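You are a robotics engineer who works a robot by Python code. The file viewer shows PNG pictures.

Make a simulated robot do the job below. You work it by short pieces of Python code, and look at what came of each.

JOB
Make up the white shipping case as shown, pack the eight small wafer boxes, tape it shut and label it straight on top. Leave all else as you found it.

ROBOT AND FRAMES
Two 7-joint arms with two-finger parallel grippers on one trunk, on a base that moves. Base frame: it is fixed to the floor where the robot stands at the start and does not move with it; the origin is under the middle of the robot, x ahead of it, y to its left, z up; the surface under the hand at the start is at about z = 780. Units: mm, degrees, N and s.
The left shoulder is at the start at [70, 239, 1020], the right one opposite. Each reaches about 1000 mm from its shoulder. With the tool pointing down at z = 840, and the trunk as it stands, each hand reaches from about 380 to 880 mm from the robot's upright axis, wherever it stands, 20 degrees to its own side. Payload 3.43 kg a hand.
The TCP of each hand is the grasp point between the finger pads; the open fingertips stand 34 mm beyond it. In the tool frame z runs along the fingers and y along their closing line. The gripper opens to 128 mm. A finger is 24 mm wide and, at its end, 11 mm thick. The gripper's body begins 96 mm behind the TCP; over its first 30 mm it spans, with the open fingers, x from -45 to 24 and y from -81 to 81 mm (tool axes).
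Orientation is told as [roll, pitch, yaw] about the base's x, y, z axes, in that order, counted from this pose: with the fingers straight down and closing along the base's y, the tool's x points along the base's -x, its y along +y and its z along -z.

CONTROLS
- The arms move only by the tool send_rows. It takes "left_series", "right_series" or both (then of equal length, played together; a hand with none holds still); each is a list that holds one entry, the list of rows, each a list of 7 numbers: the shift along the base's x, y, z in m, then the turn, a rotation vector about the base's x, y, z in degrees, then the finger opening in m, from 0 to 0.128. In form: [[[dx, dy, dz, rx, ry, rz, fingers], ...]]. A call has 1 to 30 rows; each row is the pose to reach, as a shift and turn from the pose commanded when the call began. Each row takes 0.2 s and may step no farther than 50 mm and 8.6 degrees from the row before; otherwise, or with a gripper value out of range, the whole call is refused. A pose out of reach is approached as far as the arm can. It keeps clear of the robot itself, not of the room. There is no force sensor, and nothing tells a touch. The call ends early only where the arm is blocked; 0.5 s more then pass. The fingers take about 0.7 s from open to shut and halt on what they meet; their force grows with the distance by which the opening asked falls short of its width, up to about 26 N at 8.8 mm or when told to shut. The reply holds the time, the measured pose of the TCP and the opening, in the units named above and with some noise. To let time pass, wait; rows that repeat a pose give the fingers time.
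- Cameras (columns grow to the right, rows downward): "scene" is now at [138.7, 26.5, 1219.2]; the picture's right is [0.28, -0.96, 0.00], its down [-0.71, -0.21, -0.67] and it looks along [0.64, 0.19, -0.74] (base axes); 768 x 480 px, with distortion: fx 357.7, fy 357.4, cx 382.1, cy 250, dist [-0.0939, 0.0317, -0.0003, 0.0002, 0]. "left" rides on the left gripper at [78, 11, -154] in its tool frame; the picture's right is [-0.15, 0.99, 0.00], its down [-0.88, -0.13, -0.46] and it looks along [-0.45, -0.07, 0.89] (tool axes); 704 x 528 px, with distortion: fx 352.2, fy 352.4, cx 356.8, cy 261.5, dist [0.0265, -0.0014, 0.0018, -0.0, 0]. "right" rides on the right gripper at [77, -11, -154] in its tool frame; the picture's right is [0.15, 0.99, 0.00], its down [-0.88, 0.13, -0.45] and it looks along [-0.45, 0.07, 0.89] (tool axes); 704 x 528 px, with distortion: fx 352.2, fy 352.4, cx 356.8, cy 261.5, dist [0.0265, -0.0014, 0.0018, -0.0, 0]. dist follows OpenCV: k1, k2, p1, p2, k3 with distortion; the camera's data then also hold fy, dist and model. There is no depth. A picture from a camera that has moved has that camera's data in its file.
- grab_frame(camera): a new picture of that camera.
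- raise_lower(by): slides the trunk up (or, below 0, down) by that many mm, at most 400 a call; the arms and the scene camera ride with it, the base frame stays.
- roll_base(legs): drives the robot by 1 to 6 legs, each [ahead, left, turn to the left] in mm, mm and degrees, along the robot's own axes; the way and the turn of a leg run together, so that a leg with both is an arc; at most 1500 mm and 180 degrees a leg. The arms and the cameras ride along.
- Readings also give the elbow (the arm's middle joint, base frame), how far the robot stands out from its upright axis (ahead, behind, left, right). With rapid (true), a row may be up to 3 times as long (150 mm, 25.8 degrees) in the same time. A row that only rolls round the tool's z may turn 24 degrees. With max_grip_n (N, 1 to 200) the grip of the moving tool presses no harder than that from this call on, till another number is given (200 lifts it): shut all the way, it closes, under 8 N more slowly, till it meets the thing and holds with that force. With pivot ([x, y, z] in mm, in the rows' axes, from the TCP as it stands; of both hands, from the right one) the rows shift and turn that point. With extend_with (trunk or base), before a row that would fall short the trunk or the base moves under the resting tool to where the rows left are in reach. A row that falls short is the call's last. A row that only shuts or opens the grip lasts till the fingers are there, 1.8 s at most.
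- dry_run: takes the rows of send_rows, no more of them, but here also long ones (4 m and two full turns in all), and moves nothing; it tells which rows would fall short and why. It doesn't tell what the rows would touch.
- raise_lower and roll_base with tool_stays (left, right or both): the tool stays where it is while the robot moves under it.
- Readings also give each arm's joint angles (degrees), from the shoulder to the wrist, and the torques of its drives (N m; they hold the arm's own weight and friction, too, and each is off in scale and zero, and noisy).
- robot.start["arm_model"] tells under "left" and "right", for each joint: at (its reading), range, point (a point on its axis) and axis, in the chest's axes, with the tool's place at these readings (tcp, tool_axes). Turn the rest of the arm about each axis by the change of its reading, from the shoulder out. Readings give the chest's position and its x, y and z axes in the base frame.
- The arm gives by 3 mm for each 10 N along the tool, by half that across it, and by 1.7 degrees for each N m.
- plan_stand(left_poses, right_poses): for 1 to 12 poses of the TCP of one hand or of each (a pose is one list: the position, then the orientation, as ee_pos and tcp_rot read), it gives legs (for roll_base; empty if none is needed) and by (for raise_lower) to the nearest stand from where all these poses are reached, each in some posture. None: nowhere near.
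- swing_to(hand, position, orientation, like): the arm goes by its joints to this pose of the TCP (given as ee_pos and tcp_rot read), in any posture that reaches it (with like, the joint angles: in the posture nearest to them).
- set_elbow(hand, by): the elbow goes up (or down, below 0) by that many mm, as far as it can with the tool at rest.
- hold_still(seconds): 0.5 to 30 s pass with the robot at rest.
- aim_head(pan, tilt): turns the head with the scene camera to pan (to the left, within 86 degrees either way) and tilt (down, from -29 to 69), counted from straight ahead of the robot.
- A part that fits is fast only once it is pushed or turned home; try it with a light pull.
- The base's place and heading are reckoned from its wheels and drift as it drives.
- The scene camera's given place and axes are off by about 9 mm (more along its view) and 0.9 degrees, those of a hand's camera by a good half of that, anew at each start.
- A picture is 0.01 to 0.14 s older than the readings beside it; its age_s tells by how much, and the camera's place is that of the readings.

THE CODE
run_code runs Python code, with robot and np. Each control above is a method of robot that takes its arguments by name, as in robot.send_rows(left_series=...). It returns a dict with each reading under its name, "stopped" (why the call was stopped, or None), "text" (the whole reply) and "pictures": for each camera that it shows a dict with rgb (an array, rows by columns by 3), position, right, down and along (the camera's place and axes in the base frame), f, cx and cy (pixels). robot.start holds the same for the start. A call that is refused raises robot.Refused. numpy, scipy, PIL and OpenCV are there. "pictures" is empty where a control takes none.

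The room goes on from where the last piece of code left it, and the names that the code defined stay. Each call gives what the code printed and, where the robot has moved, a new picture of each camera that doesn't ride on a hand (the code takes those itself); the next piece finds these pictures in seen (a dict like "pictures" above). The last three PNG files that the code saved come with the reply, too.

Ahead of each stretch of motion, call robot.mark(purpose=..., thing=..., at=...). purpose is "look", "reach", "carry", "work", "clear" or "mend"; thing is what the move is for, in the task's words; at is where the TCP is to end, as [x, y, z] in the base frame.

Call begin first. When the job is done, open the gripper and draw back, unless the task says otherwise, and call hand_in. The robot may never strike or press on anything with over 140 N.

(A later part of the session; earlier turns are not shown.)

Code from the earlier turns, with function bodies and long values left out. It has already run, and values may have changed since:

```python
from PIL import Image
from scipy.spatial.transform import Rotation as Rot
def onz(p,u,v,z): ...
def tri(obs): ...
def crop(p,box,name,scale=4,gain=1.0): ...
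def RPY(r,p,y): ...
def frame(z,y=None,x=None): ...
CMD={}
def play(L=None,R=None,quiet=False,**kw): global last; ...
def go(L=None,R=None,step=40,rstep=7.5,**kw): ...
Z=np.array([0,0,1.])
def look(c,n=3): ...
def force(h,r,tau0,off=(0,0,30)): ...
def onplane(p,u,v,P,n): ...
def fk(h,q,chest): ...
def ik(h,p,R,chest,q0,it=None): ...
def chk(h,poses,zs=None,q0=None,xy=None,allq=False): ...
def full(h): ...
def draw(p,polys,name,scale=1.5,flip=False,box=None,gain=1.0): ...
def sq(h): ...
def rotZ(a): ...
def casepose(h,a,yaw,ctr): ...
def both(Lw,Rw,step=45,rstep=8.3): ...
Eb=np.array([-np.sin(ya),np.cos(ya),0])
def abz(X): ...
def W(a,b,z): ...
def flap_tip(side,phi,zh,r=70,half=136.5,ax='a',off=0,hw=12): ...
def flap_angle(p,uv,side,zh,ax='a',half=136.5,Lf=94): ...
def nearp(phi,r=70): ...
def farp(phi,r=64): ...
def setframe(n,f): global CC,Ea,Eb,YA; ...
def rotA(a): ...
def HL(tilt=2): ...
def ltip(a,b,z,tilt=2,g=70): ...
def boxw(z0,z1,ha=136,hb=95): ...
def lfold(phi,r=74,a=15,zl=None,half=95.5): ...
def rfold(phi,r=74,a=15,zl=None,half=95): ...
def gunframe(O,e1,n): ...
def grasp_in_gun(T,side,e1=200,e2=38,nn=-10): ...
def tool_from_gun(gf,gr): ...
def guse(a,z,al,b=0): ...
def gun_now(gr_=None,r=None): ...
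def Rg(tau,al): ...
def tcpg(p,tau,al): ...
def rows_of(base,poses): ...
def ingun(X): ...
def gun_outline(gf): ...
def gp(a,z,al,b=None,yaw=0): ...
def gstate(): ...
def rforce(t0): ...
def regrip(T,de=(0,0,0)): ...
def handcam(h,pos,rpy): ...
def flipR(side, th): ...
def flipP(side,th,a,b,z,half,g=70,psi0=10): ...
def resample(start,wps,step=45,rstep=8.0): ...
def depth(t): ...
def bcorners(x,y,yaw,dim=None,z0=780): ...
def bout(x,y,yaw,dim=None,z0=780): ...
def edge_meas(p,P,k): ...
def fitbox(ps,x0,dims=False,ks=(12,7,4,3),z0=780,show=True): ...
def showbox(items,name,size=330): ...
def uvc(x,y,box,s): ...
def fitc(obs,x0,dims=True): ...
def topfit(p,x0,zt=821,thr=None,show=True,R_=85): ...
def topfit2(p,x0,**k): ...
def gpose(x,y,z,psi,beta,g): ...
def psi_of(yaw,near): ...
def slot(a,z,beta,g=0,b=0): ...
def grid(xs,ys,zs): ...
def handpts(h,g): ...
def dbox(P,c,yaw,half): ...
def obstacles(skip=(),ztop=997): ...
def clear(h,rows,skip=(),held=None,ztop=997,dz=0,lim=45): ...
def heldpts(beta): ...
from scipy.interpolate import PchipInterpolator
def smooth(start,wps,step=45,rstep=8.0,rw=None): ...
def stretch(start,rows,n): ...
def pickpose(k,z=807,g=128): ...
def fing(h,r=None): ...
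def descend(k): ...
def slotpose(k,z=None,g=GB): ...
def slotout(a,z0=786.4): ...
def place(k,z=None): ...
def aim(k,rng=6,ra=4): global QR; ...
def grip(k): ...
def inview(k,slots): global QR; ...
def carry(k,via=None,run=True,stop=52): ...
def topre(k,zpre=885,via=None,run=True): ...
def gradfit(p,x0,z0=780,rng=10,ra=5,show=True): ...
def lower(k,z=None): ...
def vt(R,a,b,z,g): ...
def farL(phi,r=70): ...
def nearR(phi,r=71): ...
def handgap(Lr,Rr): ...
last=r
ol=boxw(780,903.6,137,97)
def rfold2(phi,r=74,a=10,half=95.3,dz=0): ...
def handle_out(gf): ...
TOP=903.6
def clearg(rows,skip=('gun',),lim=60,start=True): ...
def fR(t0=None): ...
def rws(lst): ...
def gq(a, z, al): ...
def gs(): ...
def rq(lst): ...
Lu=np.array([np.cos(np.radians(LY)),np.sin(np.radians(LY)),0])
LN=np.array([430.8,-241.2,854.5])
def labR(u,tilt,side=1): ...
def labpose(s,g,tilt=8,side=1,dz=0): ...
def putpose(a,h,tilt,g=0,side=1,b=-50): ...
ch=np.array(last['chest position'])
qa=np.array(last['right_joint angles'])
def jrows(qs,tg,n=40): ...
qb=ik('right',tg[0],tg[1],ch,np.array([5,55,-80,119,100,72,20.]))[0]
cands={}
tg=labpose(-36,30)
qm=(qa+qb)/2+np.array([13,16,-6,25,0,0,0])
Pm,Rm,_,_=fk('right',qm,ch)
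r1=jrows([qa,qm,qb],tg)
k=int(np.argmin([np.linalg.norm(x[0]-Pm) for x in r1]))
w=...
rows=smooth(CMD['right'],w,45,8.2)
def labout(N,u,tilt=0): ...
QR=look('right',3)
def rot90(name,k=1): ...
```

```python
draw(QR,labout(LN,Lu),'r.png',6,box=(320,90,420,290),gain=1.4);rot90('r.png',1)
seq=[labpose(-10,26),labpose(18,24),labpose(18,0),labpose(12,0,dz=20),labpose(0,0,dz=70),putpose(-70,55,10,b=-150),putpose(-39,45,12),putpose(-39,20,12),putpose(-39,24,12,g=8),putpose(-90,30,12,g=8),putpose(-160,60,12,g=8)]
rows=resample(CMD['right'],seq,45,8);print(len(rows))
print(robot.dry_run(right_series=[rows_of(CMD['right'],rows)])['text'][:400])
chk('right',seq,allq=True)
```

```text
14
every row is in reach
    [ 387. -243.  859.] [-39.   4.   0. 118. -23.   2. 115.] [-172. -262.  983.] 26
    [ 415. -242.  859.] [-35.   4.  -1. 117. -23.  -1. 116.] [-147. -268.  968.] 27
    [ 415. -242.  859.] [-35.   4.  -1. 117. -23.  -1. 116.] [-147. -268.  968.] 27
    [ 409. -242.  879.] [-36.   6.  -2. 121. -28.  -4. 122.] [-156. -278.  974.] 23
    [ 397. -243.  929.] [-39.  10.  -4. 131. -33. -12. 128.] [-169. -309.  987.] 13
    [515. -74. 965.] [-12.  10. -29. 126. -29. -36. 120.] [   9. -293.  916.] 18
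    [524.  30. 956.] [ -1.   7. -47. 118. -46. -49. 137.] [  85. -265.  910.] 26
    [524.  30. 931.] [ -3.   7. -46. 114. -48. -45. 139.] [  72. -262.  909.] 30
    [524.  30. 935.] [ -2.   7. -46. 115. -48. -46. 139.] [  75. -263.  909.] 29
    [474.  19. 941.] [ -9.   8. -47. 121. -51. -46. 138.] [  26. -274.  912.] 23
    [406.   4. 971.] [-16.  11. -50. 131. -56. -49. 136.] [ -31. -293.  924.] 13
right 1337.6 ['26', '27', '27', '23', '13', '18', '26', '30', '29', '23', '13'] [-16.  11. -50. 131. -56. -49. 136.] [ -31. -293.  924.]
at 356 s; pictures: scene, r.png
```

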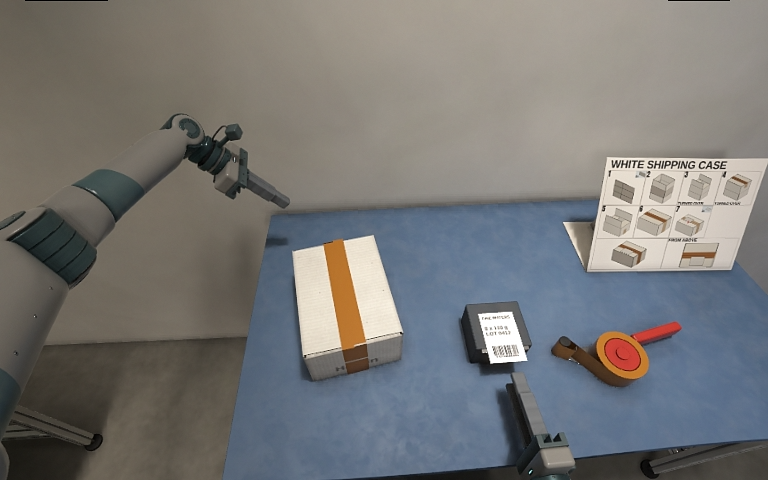

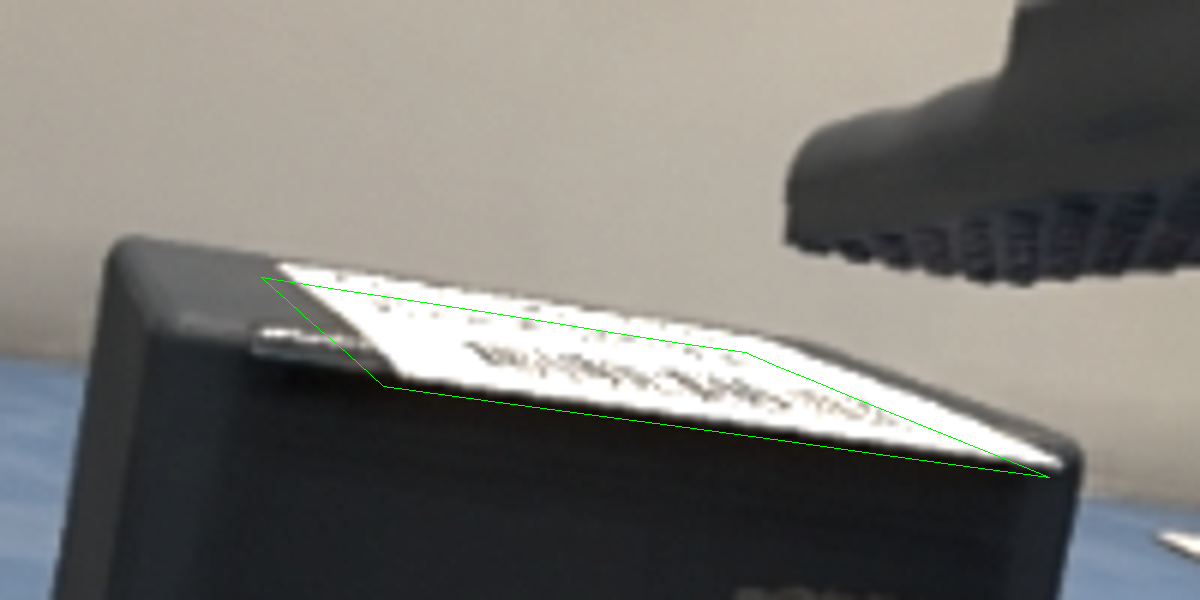

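```python
LN=np.array([430.2,-242.3,855.9])
go(R=[labpose(-8,24,tilt=6.5,dz=1.5)+(1,),labpose(12,20,tilt=6,dz=1)+(1,),labpose(18,18,tilt=6,dz=1)+(1,)],quiet=True)
QR=look('right',2);draw(QR,labout(LN,Lu)+fing('right'),'l.png',5,box=(290,90,430,310),gain=1.4);rot90('l.png',1);print(last['right_ee_pos'],CMD['right'][0])
go(R=[(None,None,0,1)])
QR=look('right',2);draw(QR,labout(LN,Lu),'r.png',5,box=(290,90,430,310),gain=1.4);rot90('r.png',1)
S=look('scene',3);crop(S,(450,290,550,390),'s.png',8,1.0)
```

```text
[413.0, -243.1, 859.2] [ 414.4  -243.04  860.45]
t=358.0 stopped=None
 left: [787.9, 259.3, 984.6] [0.2, 38.0, 103.1] g=0.0 q=[67.6, 33.0, -66.5, 50.2, 104.4, -70.6, 109.6] el=[420.2, 454.2, 1209.9]
   tau=[28.25, 3.63, 7.59, 2.68, 0.68, 0.22, 0.21]  err=[ 1.  -0.1 -0.4]
 right: [413.0, -242.4, 861.0] [84.3, 0.0, -87.4] g=0.1 q=[-35.2, 2.3, 1.1, 116.2, -33.2, 4.2, 125.5] el=[-150.1, -251.4, 970.3]
   tau=[-5.66, 0.89, 3.44, 8.26, 0.09, -0.31, 0.8]  err=[-1.4  0.6  0.5]
 right joints allow a turn about the tool's z of: [150.0, -110.0] chest [2.4, 4.8, 1337.6]
at 358 s; pictures: scene, l.png, r.png, s.png
```

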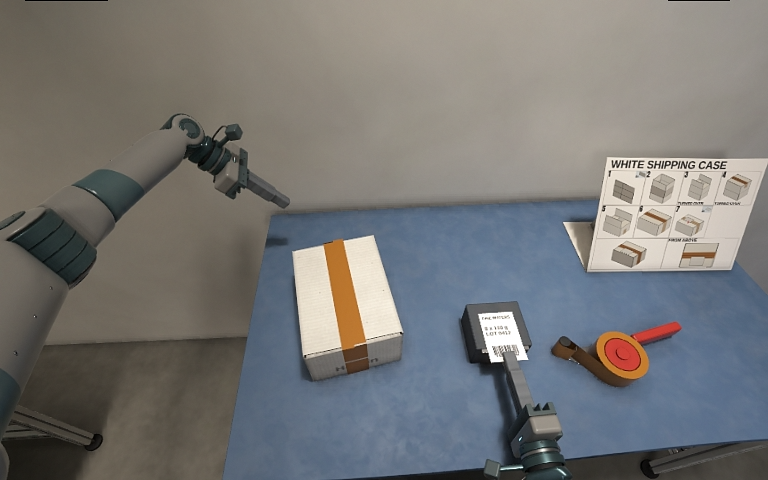

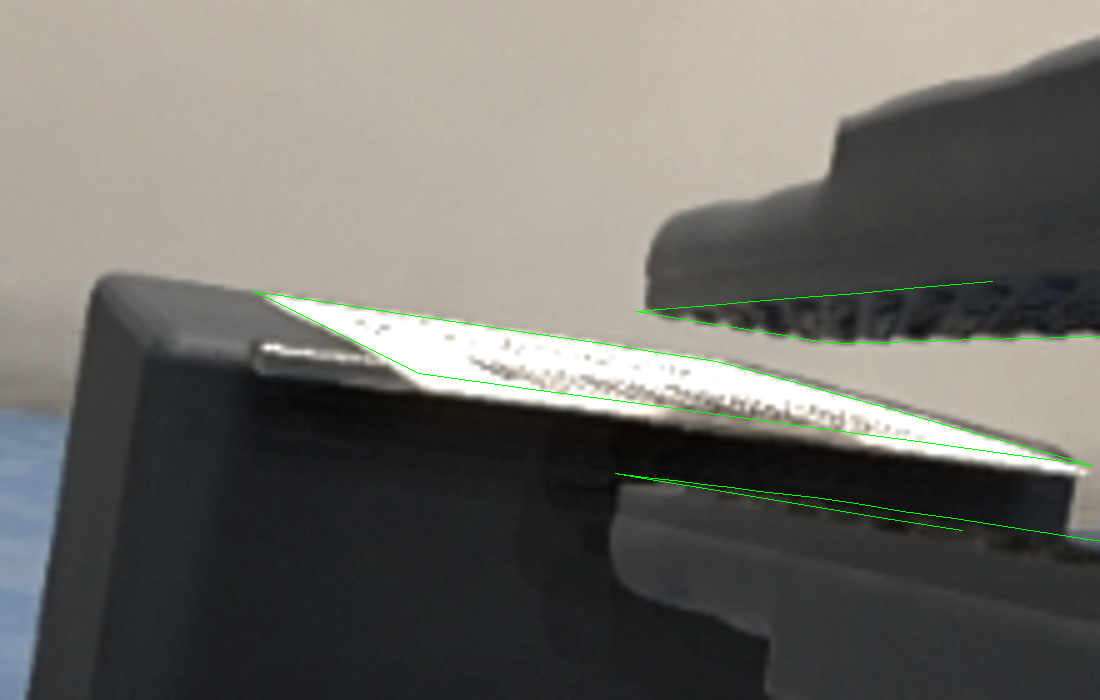

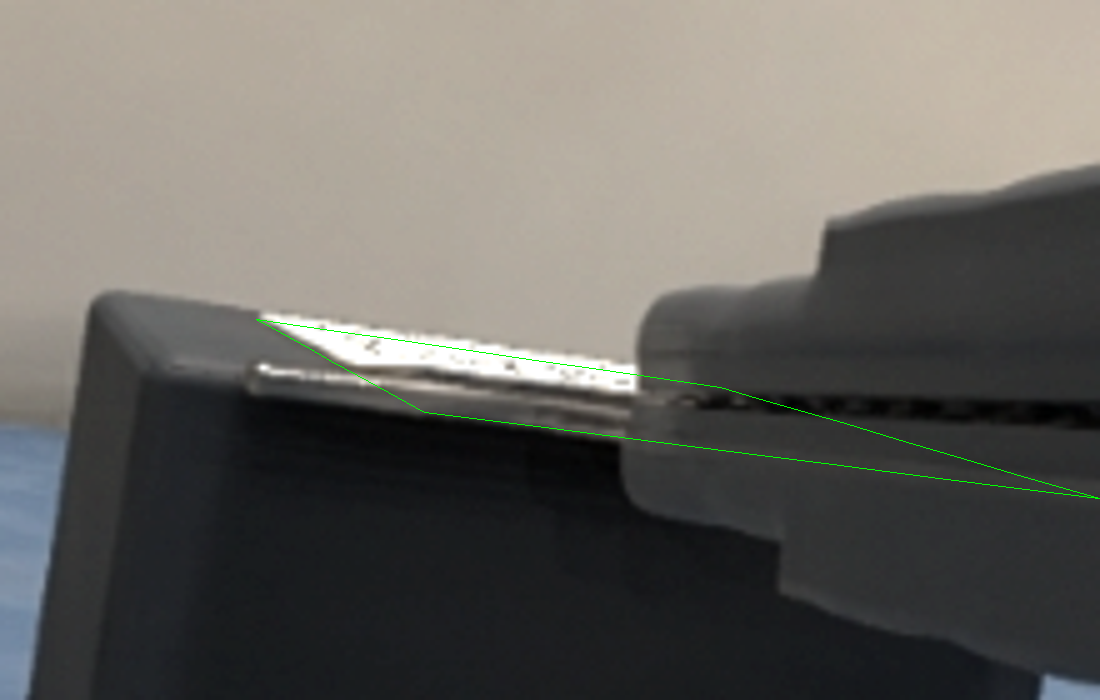

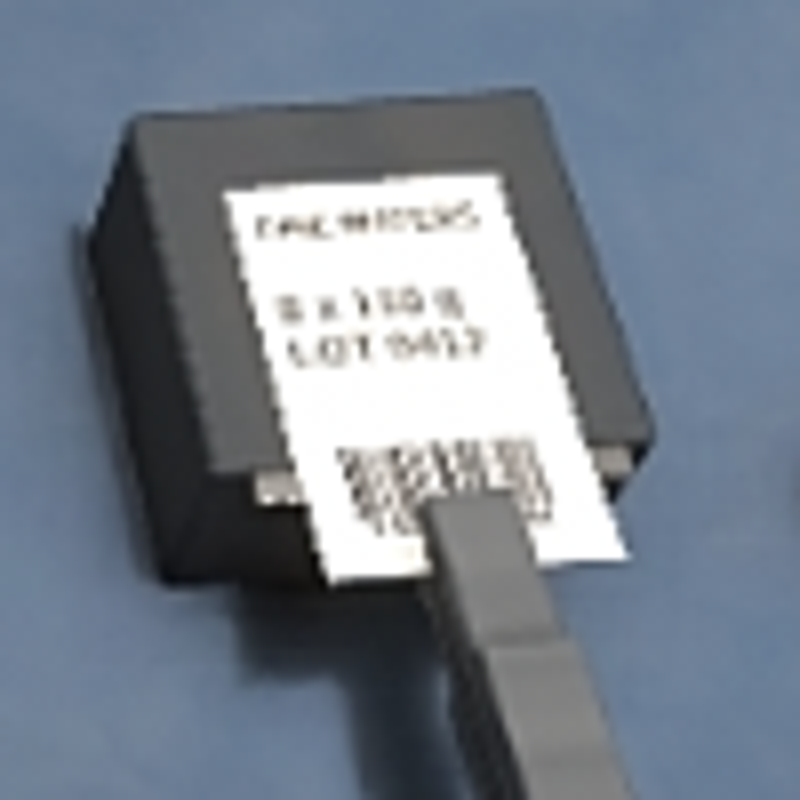

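```python
robot.mark(purpose='carry',thing='label',at=list(np.round(putpose(-39,20,12)[0])))
tR=last['right_joint torques']
go(R=[labpose(17,0,tilt=6,dz=8)+(1,),labpose(15,0,tilt=6,dz=18)+(1,),labpose(12,0,tilt=6,dz=31)+(1,)])
print(force('right',last,tR))
QR=look('right',2);draw(QR,[],'r.png',4,box=(250,60,430,340),gain=1.4);rot90('r.png',1)
S=look('scene',3);crop(S,(450,280,550,390),'s.png',8,1.0)
```

```text
t=359.1 stopped=None
 left: [788.0, 259.1, 984.6] [0.2, 38.0, 103.1] g=0.0 q=[67.6, 33.0, -66.5, 50.2, 104.4, -70.6, 109.6] el=[420.2, 454.2, 1209.9]
   tau=[28.18, 3.92, 7.75, 2.74, 0.65, 0.2, 0.2]  err=[ 1.1 -0.3 -0.4]
 right: [406.9, -244.3, 889.5] [83.8, 0.0, -87.4] g=0.1 q=[-37.0, 4.9, -0.7, 122.0, -32.0, -1.1, 125.6] el=[-162.1, -273.5, 976.6]
   tau=[-4.65, 2.21, 2.98, 10.88, 0.24, 0.35, 0.72]  err=[-1.5 -1.  -1. ]
 right joints allow a turn about the tool's z of: [160.0, -360.0] chest [2.6, 4.5, 1337.5]
[-0.23  0.14  3.32]
at 359 s; pictures: scene, r.png, s.png
```

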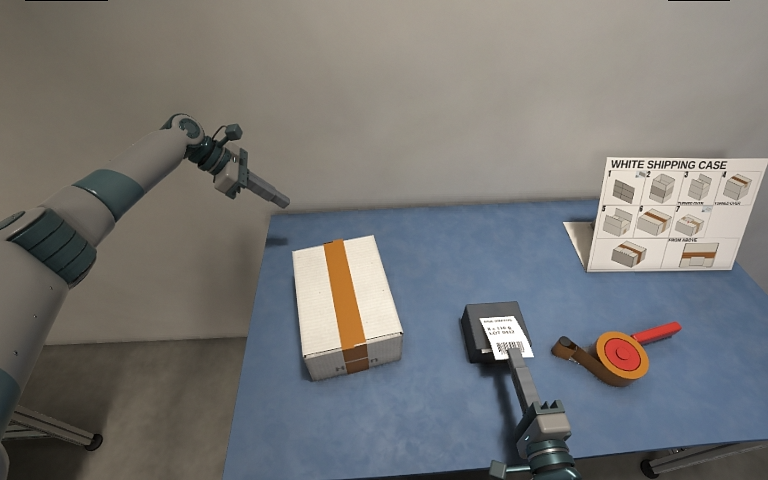

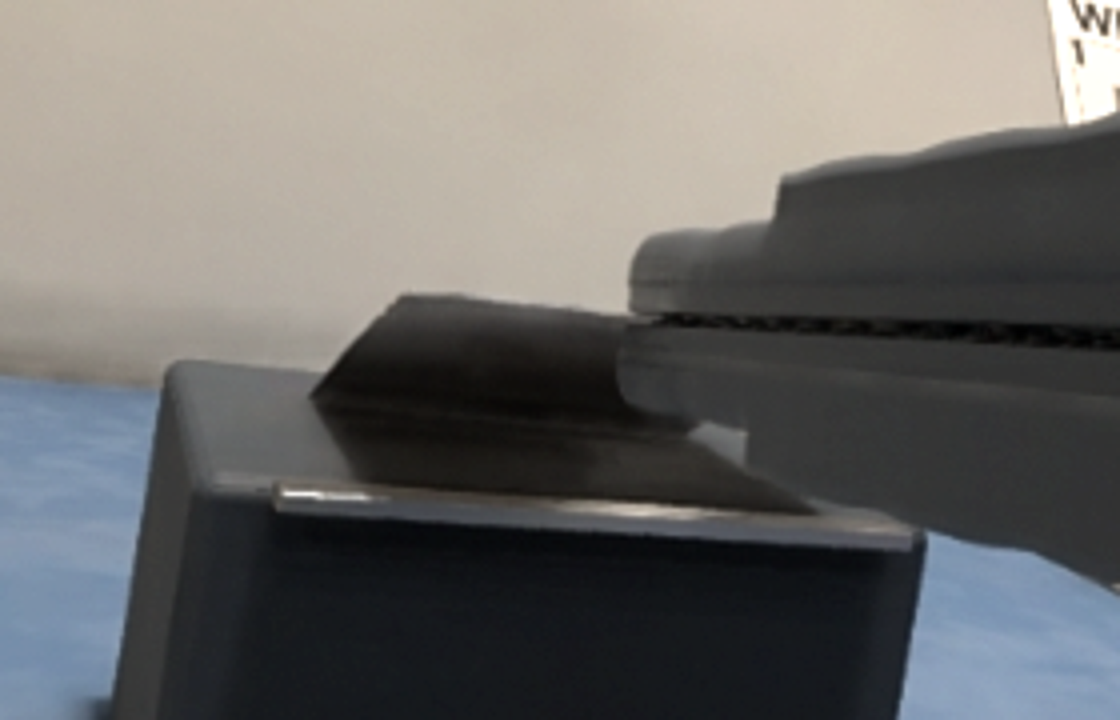

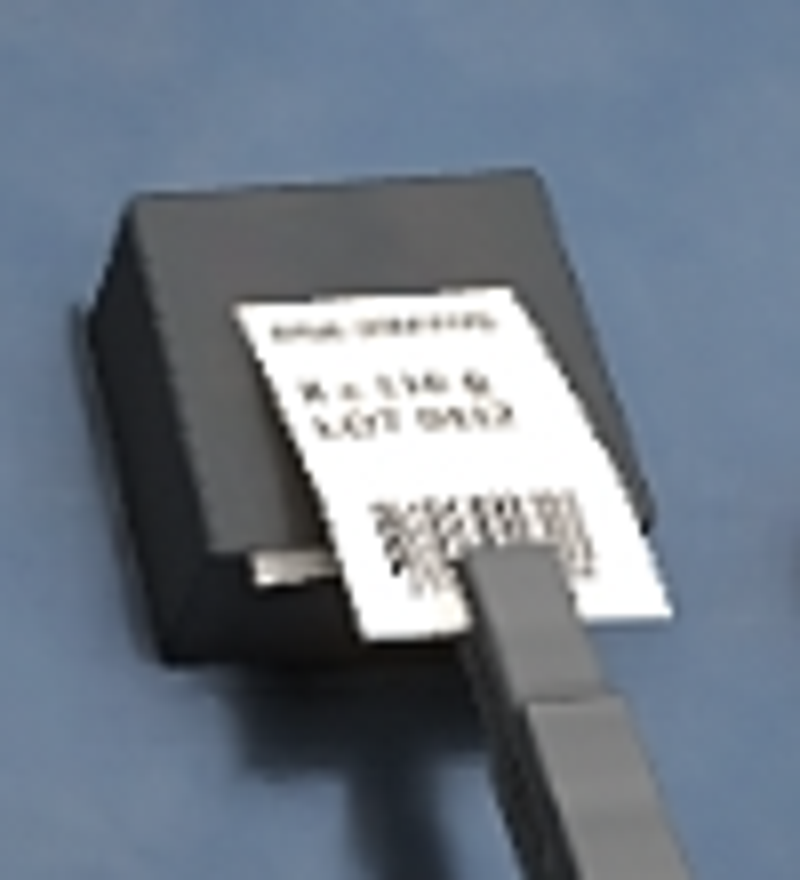

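```python
def lpress(a,b,h,tilt=85):
    R=rotA(tilt)*frame(-Eb,x=Z);return (W(a,b,TOP+h)-R.apply([0,0,34]),R,0)
chk('left',[lpress(110,-10,70),lpress(45,-50,0),lpress(-50,-50,0)],allq=True)
Rrows=smooth(CMD['right'],[(labpose(22,0,tilt=6,dz=70)[0]+[0,15,0],None,None),(putpose(-80,66,6,b=-160)[0],None,None),putpose(-36,60,6)],40,8)
Lrows=smooth(CMD['left'],[lpress(120,10,70)],40,8);n=max(len(Rrows),len(Lrows));Rrows=stretch(CMD['right'],Rrows,n);Lrows=stretch(CMD['left'],Lrows,n)
clear('right',Rrows,ztop=904);clear('left',Lrows,ztop=904)
print(robot.dry_run(left_series=[rows_of(CMD['left'],Lrows)],right_series=[rows_of(CMD['right'],Rrows)])['text'])
```

```text
[ 692.  113. 1007.] [ 72.  23. -74.  79.  74. -91. 155.] [ 458.  381. 1222.] 17
    [637.  59. 937.] [ 55.  16. -59.  85.  56. -99. 158.] [ 422.  337. 1112.] 14
    [545.  38. 937.] [  45.   15.  -54.  103.   49. -109.  167.] [ 379.  331. 1054.] 5
left 1337.5 ['17', '14', '5'] [  45.   15.  -54.  103.   49. -109.  167.] [ 379.  331. 1054.]
right 9 rows {'caseR': (34, [(526), (31), (967)]), 'caseN': (34, [(526), (31), (967)]), 'disp': (20, [(408), (-243), (890)]), 'table': (40, [(408), (-243), (890)])}
left 9 rows {}
every row is in reach
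at 359 s; pictures: scene
```

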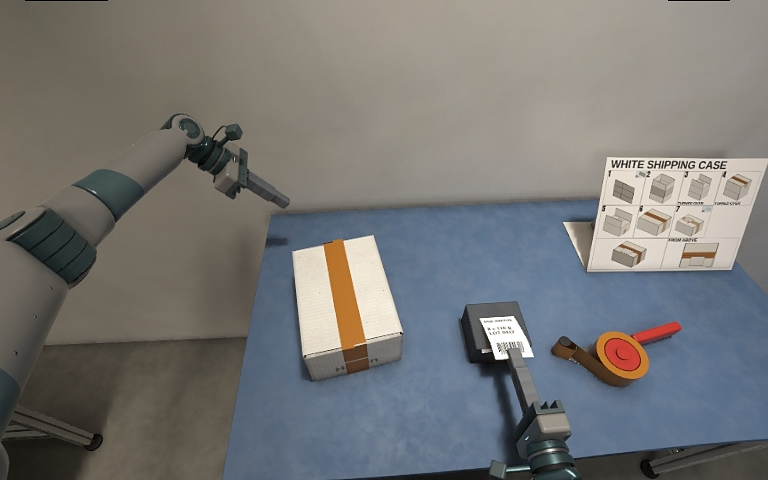

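```python
RP=RPY(0,0,YA)
def lpress(a,b,h,g=32): return (W(a,b,TOP+h+34),RP,g)
chk('left',[lpress(105,-45,60),lpress(45,-50,0),lpress(-50,-50,0)],allq=True)
Lrows=smooth(CMD['left'],[lpress(105,-45,60)],40,8);n=max(len(Rrows),len(Lrows));Rrows=stretch(CMD['right'],Rrows,n);Lrows=stretch(CMD['left'],Lrows,n)
clear('left',Lrows,ztop=904);print(handgap(Lrows,Rrows))
tx=robot.dry_run(left_series=[rows_of(CMD['left'],Lrows)],right_series=[rows_of(CMD['right'],Rrows)])['text'];print(tx)
if 'every' in tx:
    play(Lrows,Rrows)
    S=look('scene',4);QR=look('right',2);QL=look('left',2)
    tgt=[[W(a,b,TOP) for a,b in ((-57,-12),(57,-12),(57,-88),(-57,-88),(-57,-12))]]
    draw(S,tgt,'s.png',6,box=(280,215,430,385));draw(QR,tgt+ol[1:],'r.png',2.4,box=(200,30,560,450),gain=1.3);rot90('r.png',1);draw(QL,tgt+ol[1:],'l.png',1.3,gain=1.0)
```

```text
[696.  75. 998.] [  86.   16. -100.   73.   89.  -78.   70.] [ 487.  332. 1302.] 37
    [638.  56. 938.] [  81.   17. -103.   82.   84.  -74.   80.] [ 482.  340. 1270.] 40
    [545.  35. 938.] [  81.   19. -104.  100.   79.  -75.   96.] [ 478.  353. 1269.] 40
left 1337.5 ['37', '40', '40'] [  81.   19. -104.  100.   79.  -75.   96.] [ 478.  353. 1269.]
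left 13 rows {}
[543, 509, 471, 431, 392, 354, 315, 276, 238, 202, 171, 146, 128]
every row is in reach
t=363.1 stopped=None
 left: [696.3, 75.7, 997.8] [0.1, 0.0, 12.9] g=32.0 q=[79.7, 16.8, -88.2, 73.5, 80.8, -86.1, 69.7] el=[482.6, 335.9, 1263.8]
   tau=[28.5, -0.4, 9.41, 0.86, 0.01, -0.05, 0.25]  err=[0.8 1.1 0.2]
 right: [524.7, 28.6, 965.6] [84.1, 0.0, -77.4] g=0.1 q=[-13.9, -7.2, -30.2, 116.7, -40.5, -26.0, 115.5] el=[-7.0, -165.2, 921.1]
   tau=[3.21, -7.17, 0.03, 10.85, -0.23, 0.49, 0.76]  err=[-1.5 -2.4 -1.6]
 left joints allow a turn about the tool's z of: [240.0, -100.0] | right joints allow a turn about the tool's z of: [0.0, -360.0] chest [3.0, 4.4, 1337.9]
at 363 s; pictures: scene, s.png, r.png, l.png
```

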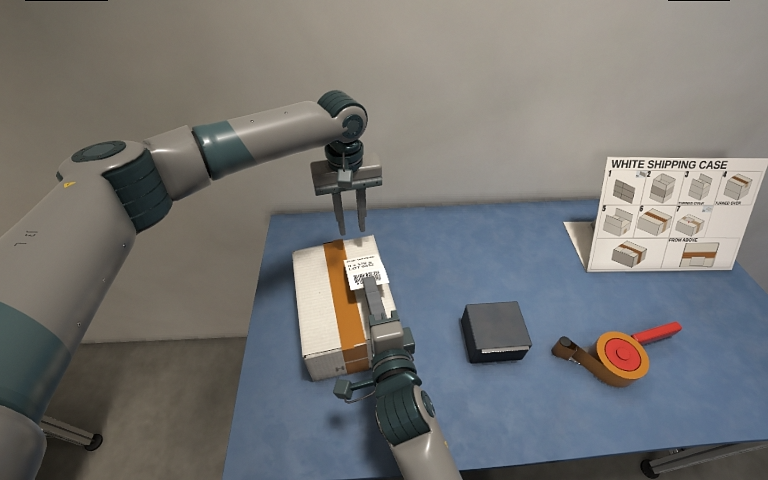

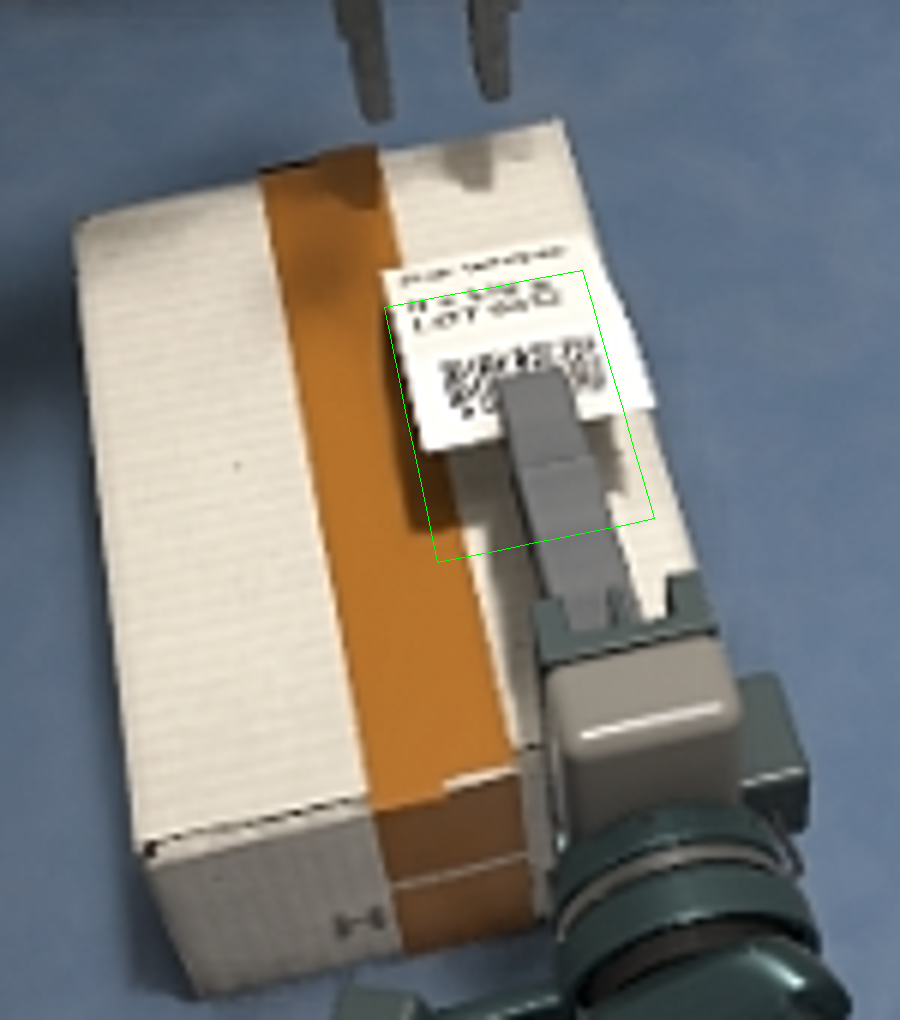

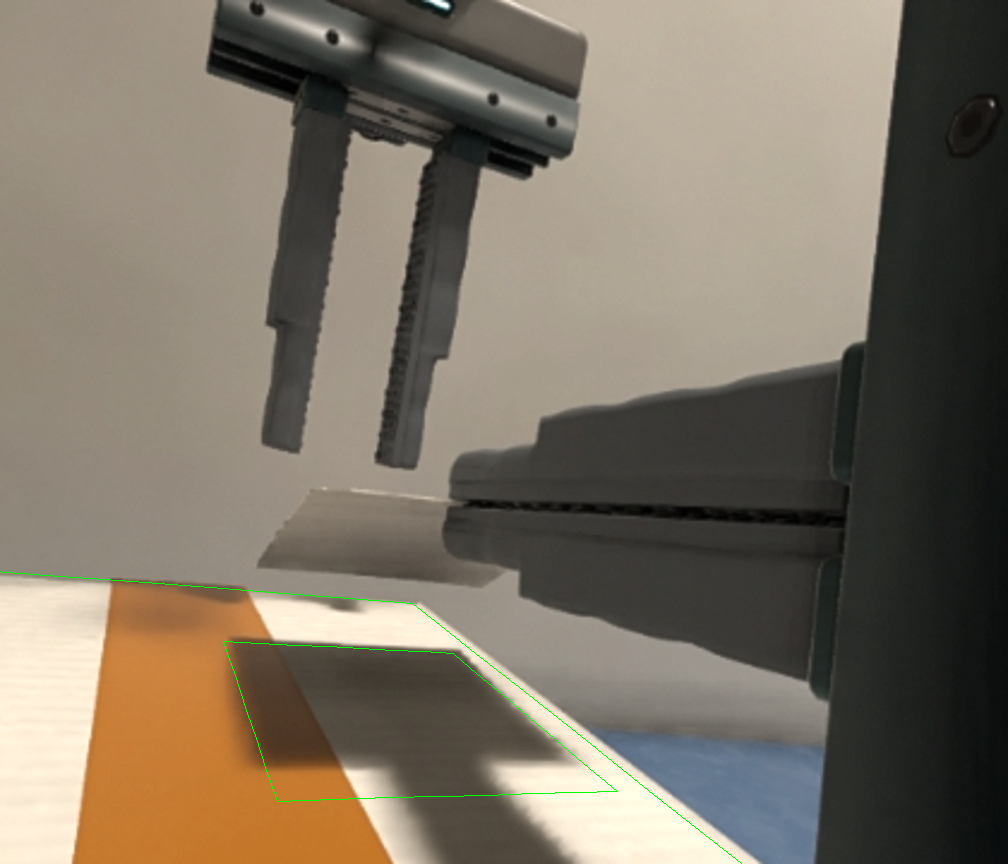

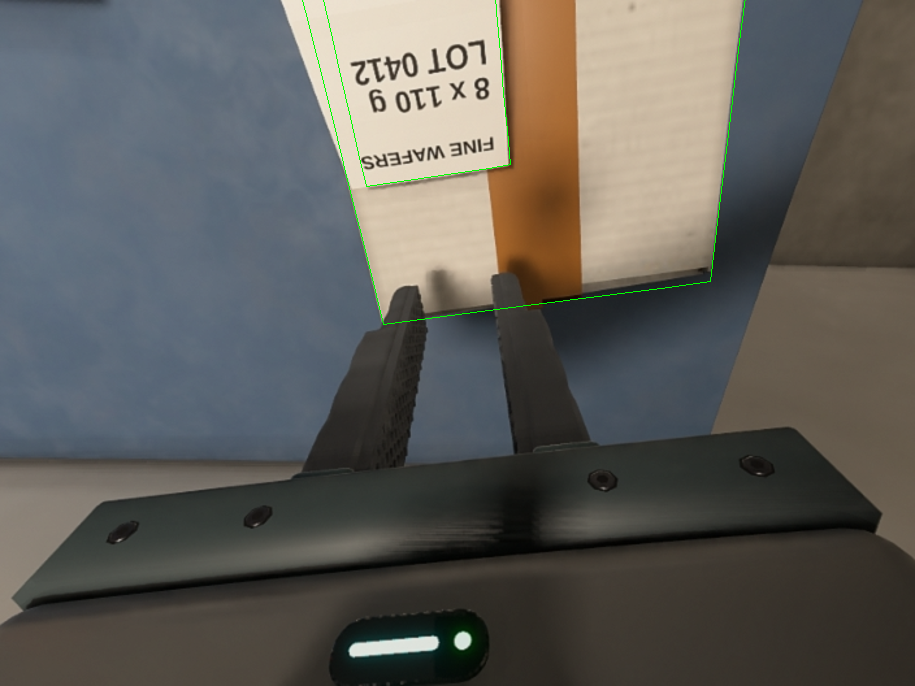

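```python
bx=(280,215)
FLp,e1=tri([(S,*uvc(382,270,bx,6)),(QL,511/1.3,165/1.3)]);FRp,e2=tri([(S,*uvc(586,238,bx,6)),(QL,323/1.3,189/1.3)])
Pt=np.array(last['right_ee_pos']);Rt=RPY(*last['right_tcp_rot']);nrm=Rt.apply([0,1,0])
NLp=onplane(S,*uvc(424,452,bx,6),Pt,nrm);NRp=onplane(S,*uvc(654,407,bx,6),Pt,nrm)
for nm,X in dict(FL=FLp,FR=FRp,NL=NLp,NR=NRp).items(): print(nm,np.round(abz(X)-[0,0,TOP],1))
print(e1,e2,'tip',np.round(abz(Pt+Rt.apply([0,0,34]))-[0,0,TOP],1))
for nm,(x,y) in dict(tapeLfar=(262,183),tapeRfar=(378,150),tapeLnear=(366,795),tapeRnear=(512,745),cFR=(560,121),cFL=(74,225),cNL=(140,857)).items(): print(nm,np.round(abz(onz(S,*uvc(x,y,bx,6),TOP)),1))
for nm,(x,y) in dict(tL1=(576,2),tL2=(581,290),tR1=(487,175),tR2=(498,270)).items(): print(nm,np.round(abz(onz(QL,x/1.3,y/1.3,TOP)),1))
print('far edge',[np.round(abz(onz(QL,x/1.3,y/1.3,abz(FLp)[2])),1) for x,y in ((511,165),(323,189))])
```

```text
FL [ 54.1 -13.3  25.2]
FR [ 50.1 -94.4  30.7]
NL [-52.7 -13.   60. ]
NR [-52.6 -88.8  60. ]
[0.2363096179574976, 0.2363096179574833] [6.838091423484367, 6.838091423484423] tip [-38.  -52.1  58.5]
tapeLfar [130.1  25.2 903.6]
tapeRfar [136.6 -22.1 903.6]
tapeLnear [-136.2   25.1  903.6]
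tapeRnear [-129.6  -23.3  903.6]
cFR [135.  -95.9 903.6]
cFL [125.6  99.5 903.6]
cNL [-141.2   97.2  903.6]
tL1 [ -6.3  23.3 903.6]
tL2 [131.6  22.9 903.6]
tR1 [ 60.3 -24.3 903.6]
tR2 [112.6 -24.1 903.6]
far edge [array([ 54. , -13.5, 928.8]), array([  52.4, -103.2,  928.8])]
at 363 s; pictures: none, as the robot has not moved
```

```python
draw(QL,[],'l.png',4.5,box=(200,0,420,180),gain=1.0);draw(S,[],'s.png',14,box=(335,245,400,300),gain=.85)
```

```text
at 363 s; pictures: l.png, s.png
```

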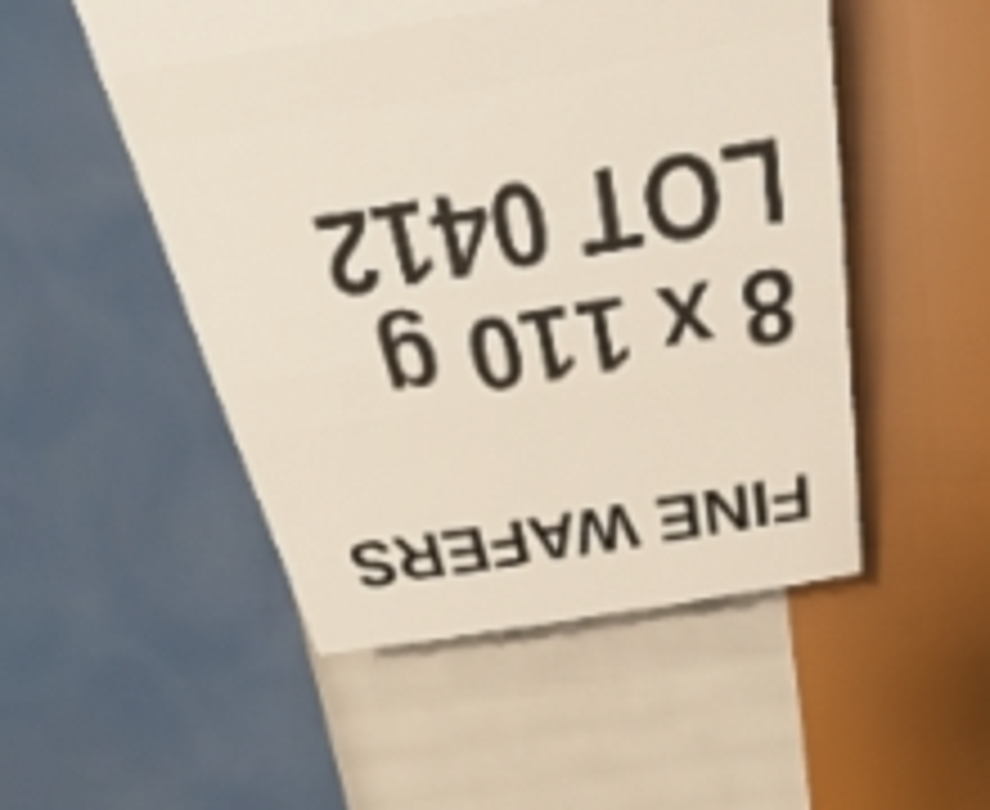

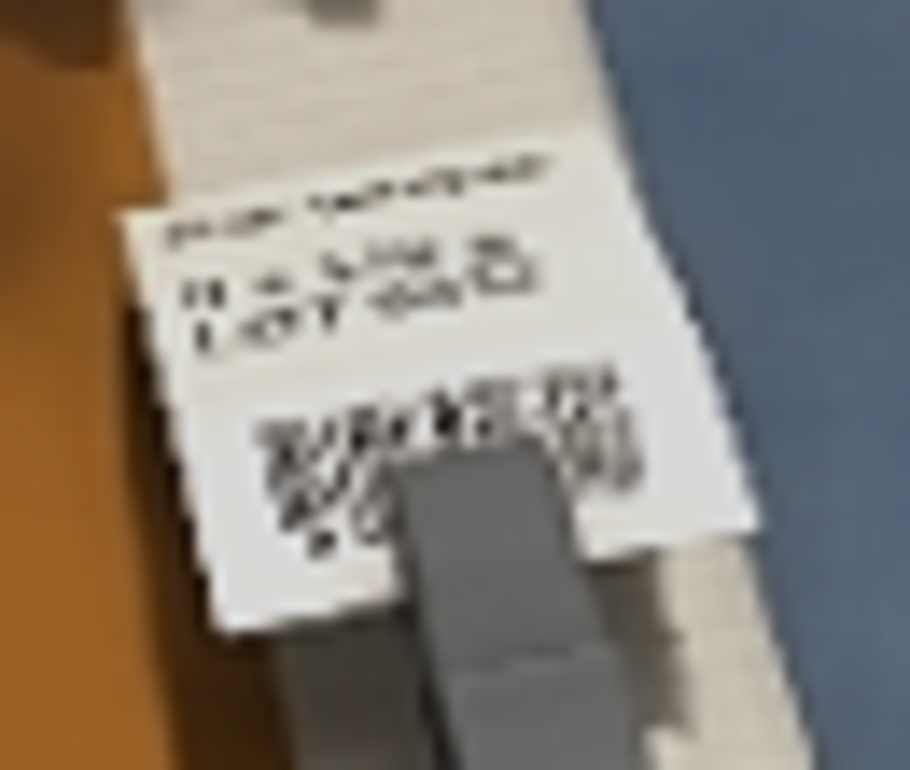

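```python
go(R=[putpose(-36,38,6,b=-48.5)+(1,),putpose(-37.5,29,6,b=-48.5)+(1,),putpose(-39.5,21.5,6,b=-48.5)+(1,)],L=[lpress(80,-49,48)+(1,),lpress(56,-50,36)+(1,),lpress(41,-50,24)+(1,)])
def lviews():
    global S,QR,QL
    S=look('scene',3);QR=look('right',2);QL=look('left',2)
    draw(S,tgt,'s.png',7,box=(310,225,420,345),gain=.9);draw(QR,tgt,'r.png',3.2,box=(230,50,510,350),gain=1.3);rot90('r.png',1);draw(QL,tgt,'l.png',1.3,gain=1.0)
lviews()
```

```text
t=364.3 stopped=None
 left: [634.0, 54.3, 960.7] [0.1, -0.1, 13.0] g=32.0 q=[76.0, 18.7, -89.8, 85.6, 76.8, -84.8, 80.4] el=[473.2, 351.1, 1238.8]
   tau=[26.49, 0.12, 9.64, 1.91, 0.13, -0.02, 0.21]  err=[-0.2 -1.2 -0.9]
 right: [520.9, 31.5, 928.1] [84.2, 0.0, -77.4] g=0.1 q=[-15.5, -7.6, -28.5, 111.2, -48.4, -19.5, 123.8] el=[-17.5, -161.7, 926.2]
   tau=[2.33, -7.71, -0.06, 10.47, -0.07, 0.41, 0.61]  err=[-1.5 -0.1 -0.6]
 left joints allow a turn about the tool's z of: [250.0, -90.0] | right joints allow a turn about the tool's z of: [0.0, -360.0] chest [2.8, 4.5, 1338.4]
at 364 s; pictures: scene, s.png, r.png, l.png
```

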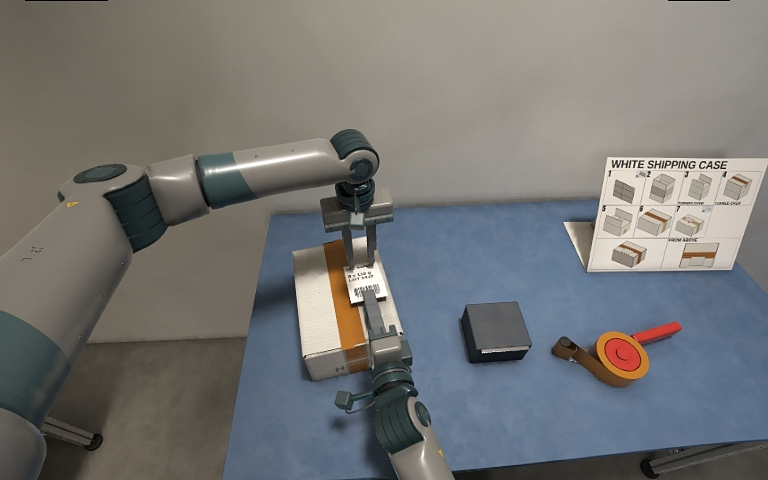

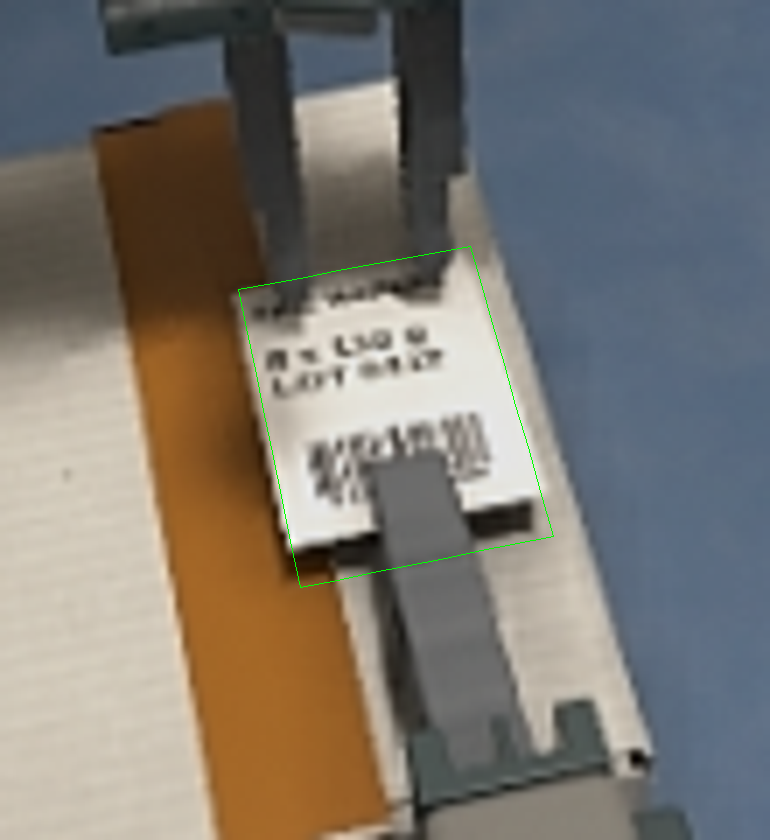

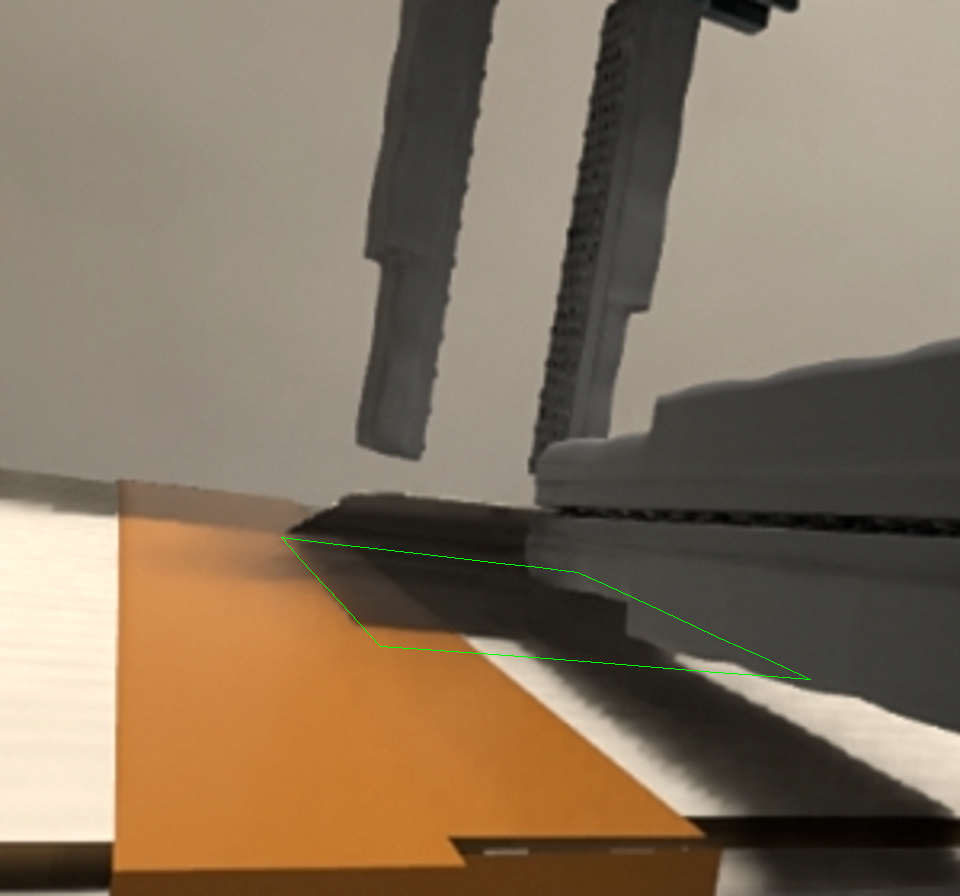

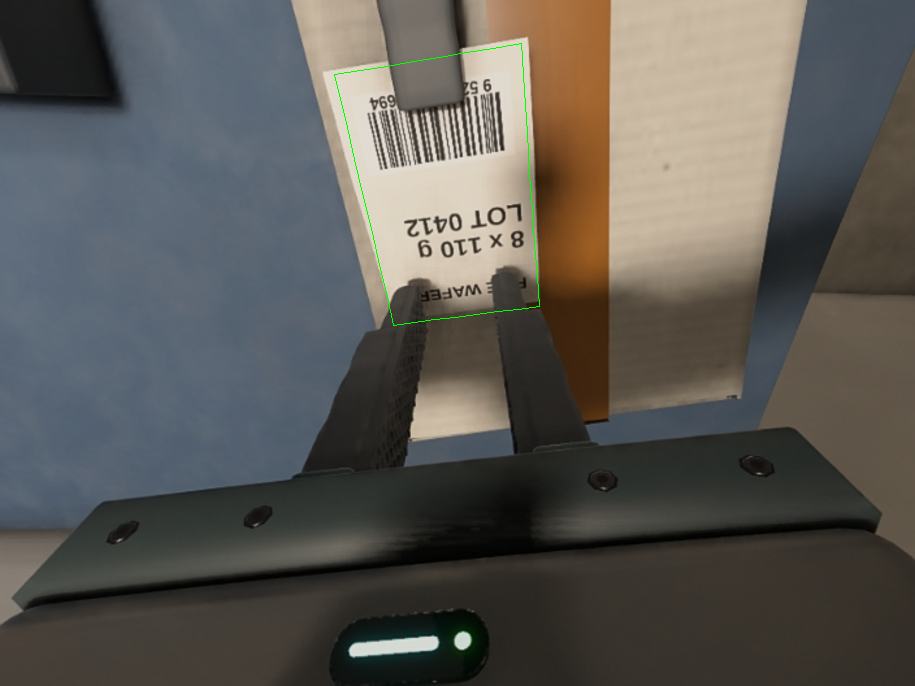

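```python
robot.mark(purpose='work',thing='label',at=list(np.round(lpress(43,-49,0)[0])))
tL=last['left_joint torques']
go(L=[lpress(43,-49,8)+(1,),lpress(43,-49,-3.5)+(2,)],R=[putpose(-38.5,21,6,b=-48.5)+(3,)])
print(force('left',last,tL));lviews()
```

```text
t=365.2 stopped=None
 left: [635.4, 56.9, 938.4] [-0.1, 0.1, 12.8] g=31.7 q=[74.1, 18.4, -90.2, 83.8, 75.4, -83.1, 79.1] el=[469.6, 347.3, 1224.5]
   tau=[21.32, 0.06, 6.52, 0.73, -0.09, 0.37, 0.18]  err=[-0.6 -0.   4.3]
 right: [521.0, 30.7, 927.5] [84.1, -0.1, -77.4] g=0.1 q=[-15.3, -7.7, -28.4, 110.8, -48.3, -19.6, 123.8] el=[-12.9, -161.9, 921.2]
   tau=[3.05, -8.08, -0.48, 11.01, -0.13, 0.62, 0.75]  err=[-2.4 -1.2 -0.7]
 left joints allow a turn about the tool's z of: [250.0, -110.0] | right joints allow a turn about the tool's z of: [0.0, -360.0] chest [1.2, 4.9, 1337.2]
[  1.45  -1.01 -10.35]
at 365 s; pictures: scene, s.png, r.png, l.png
```

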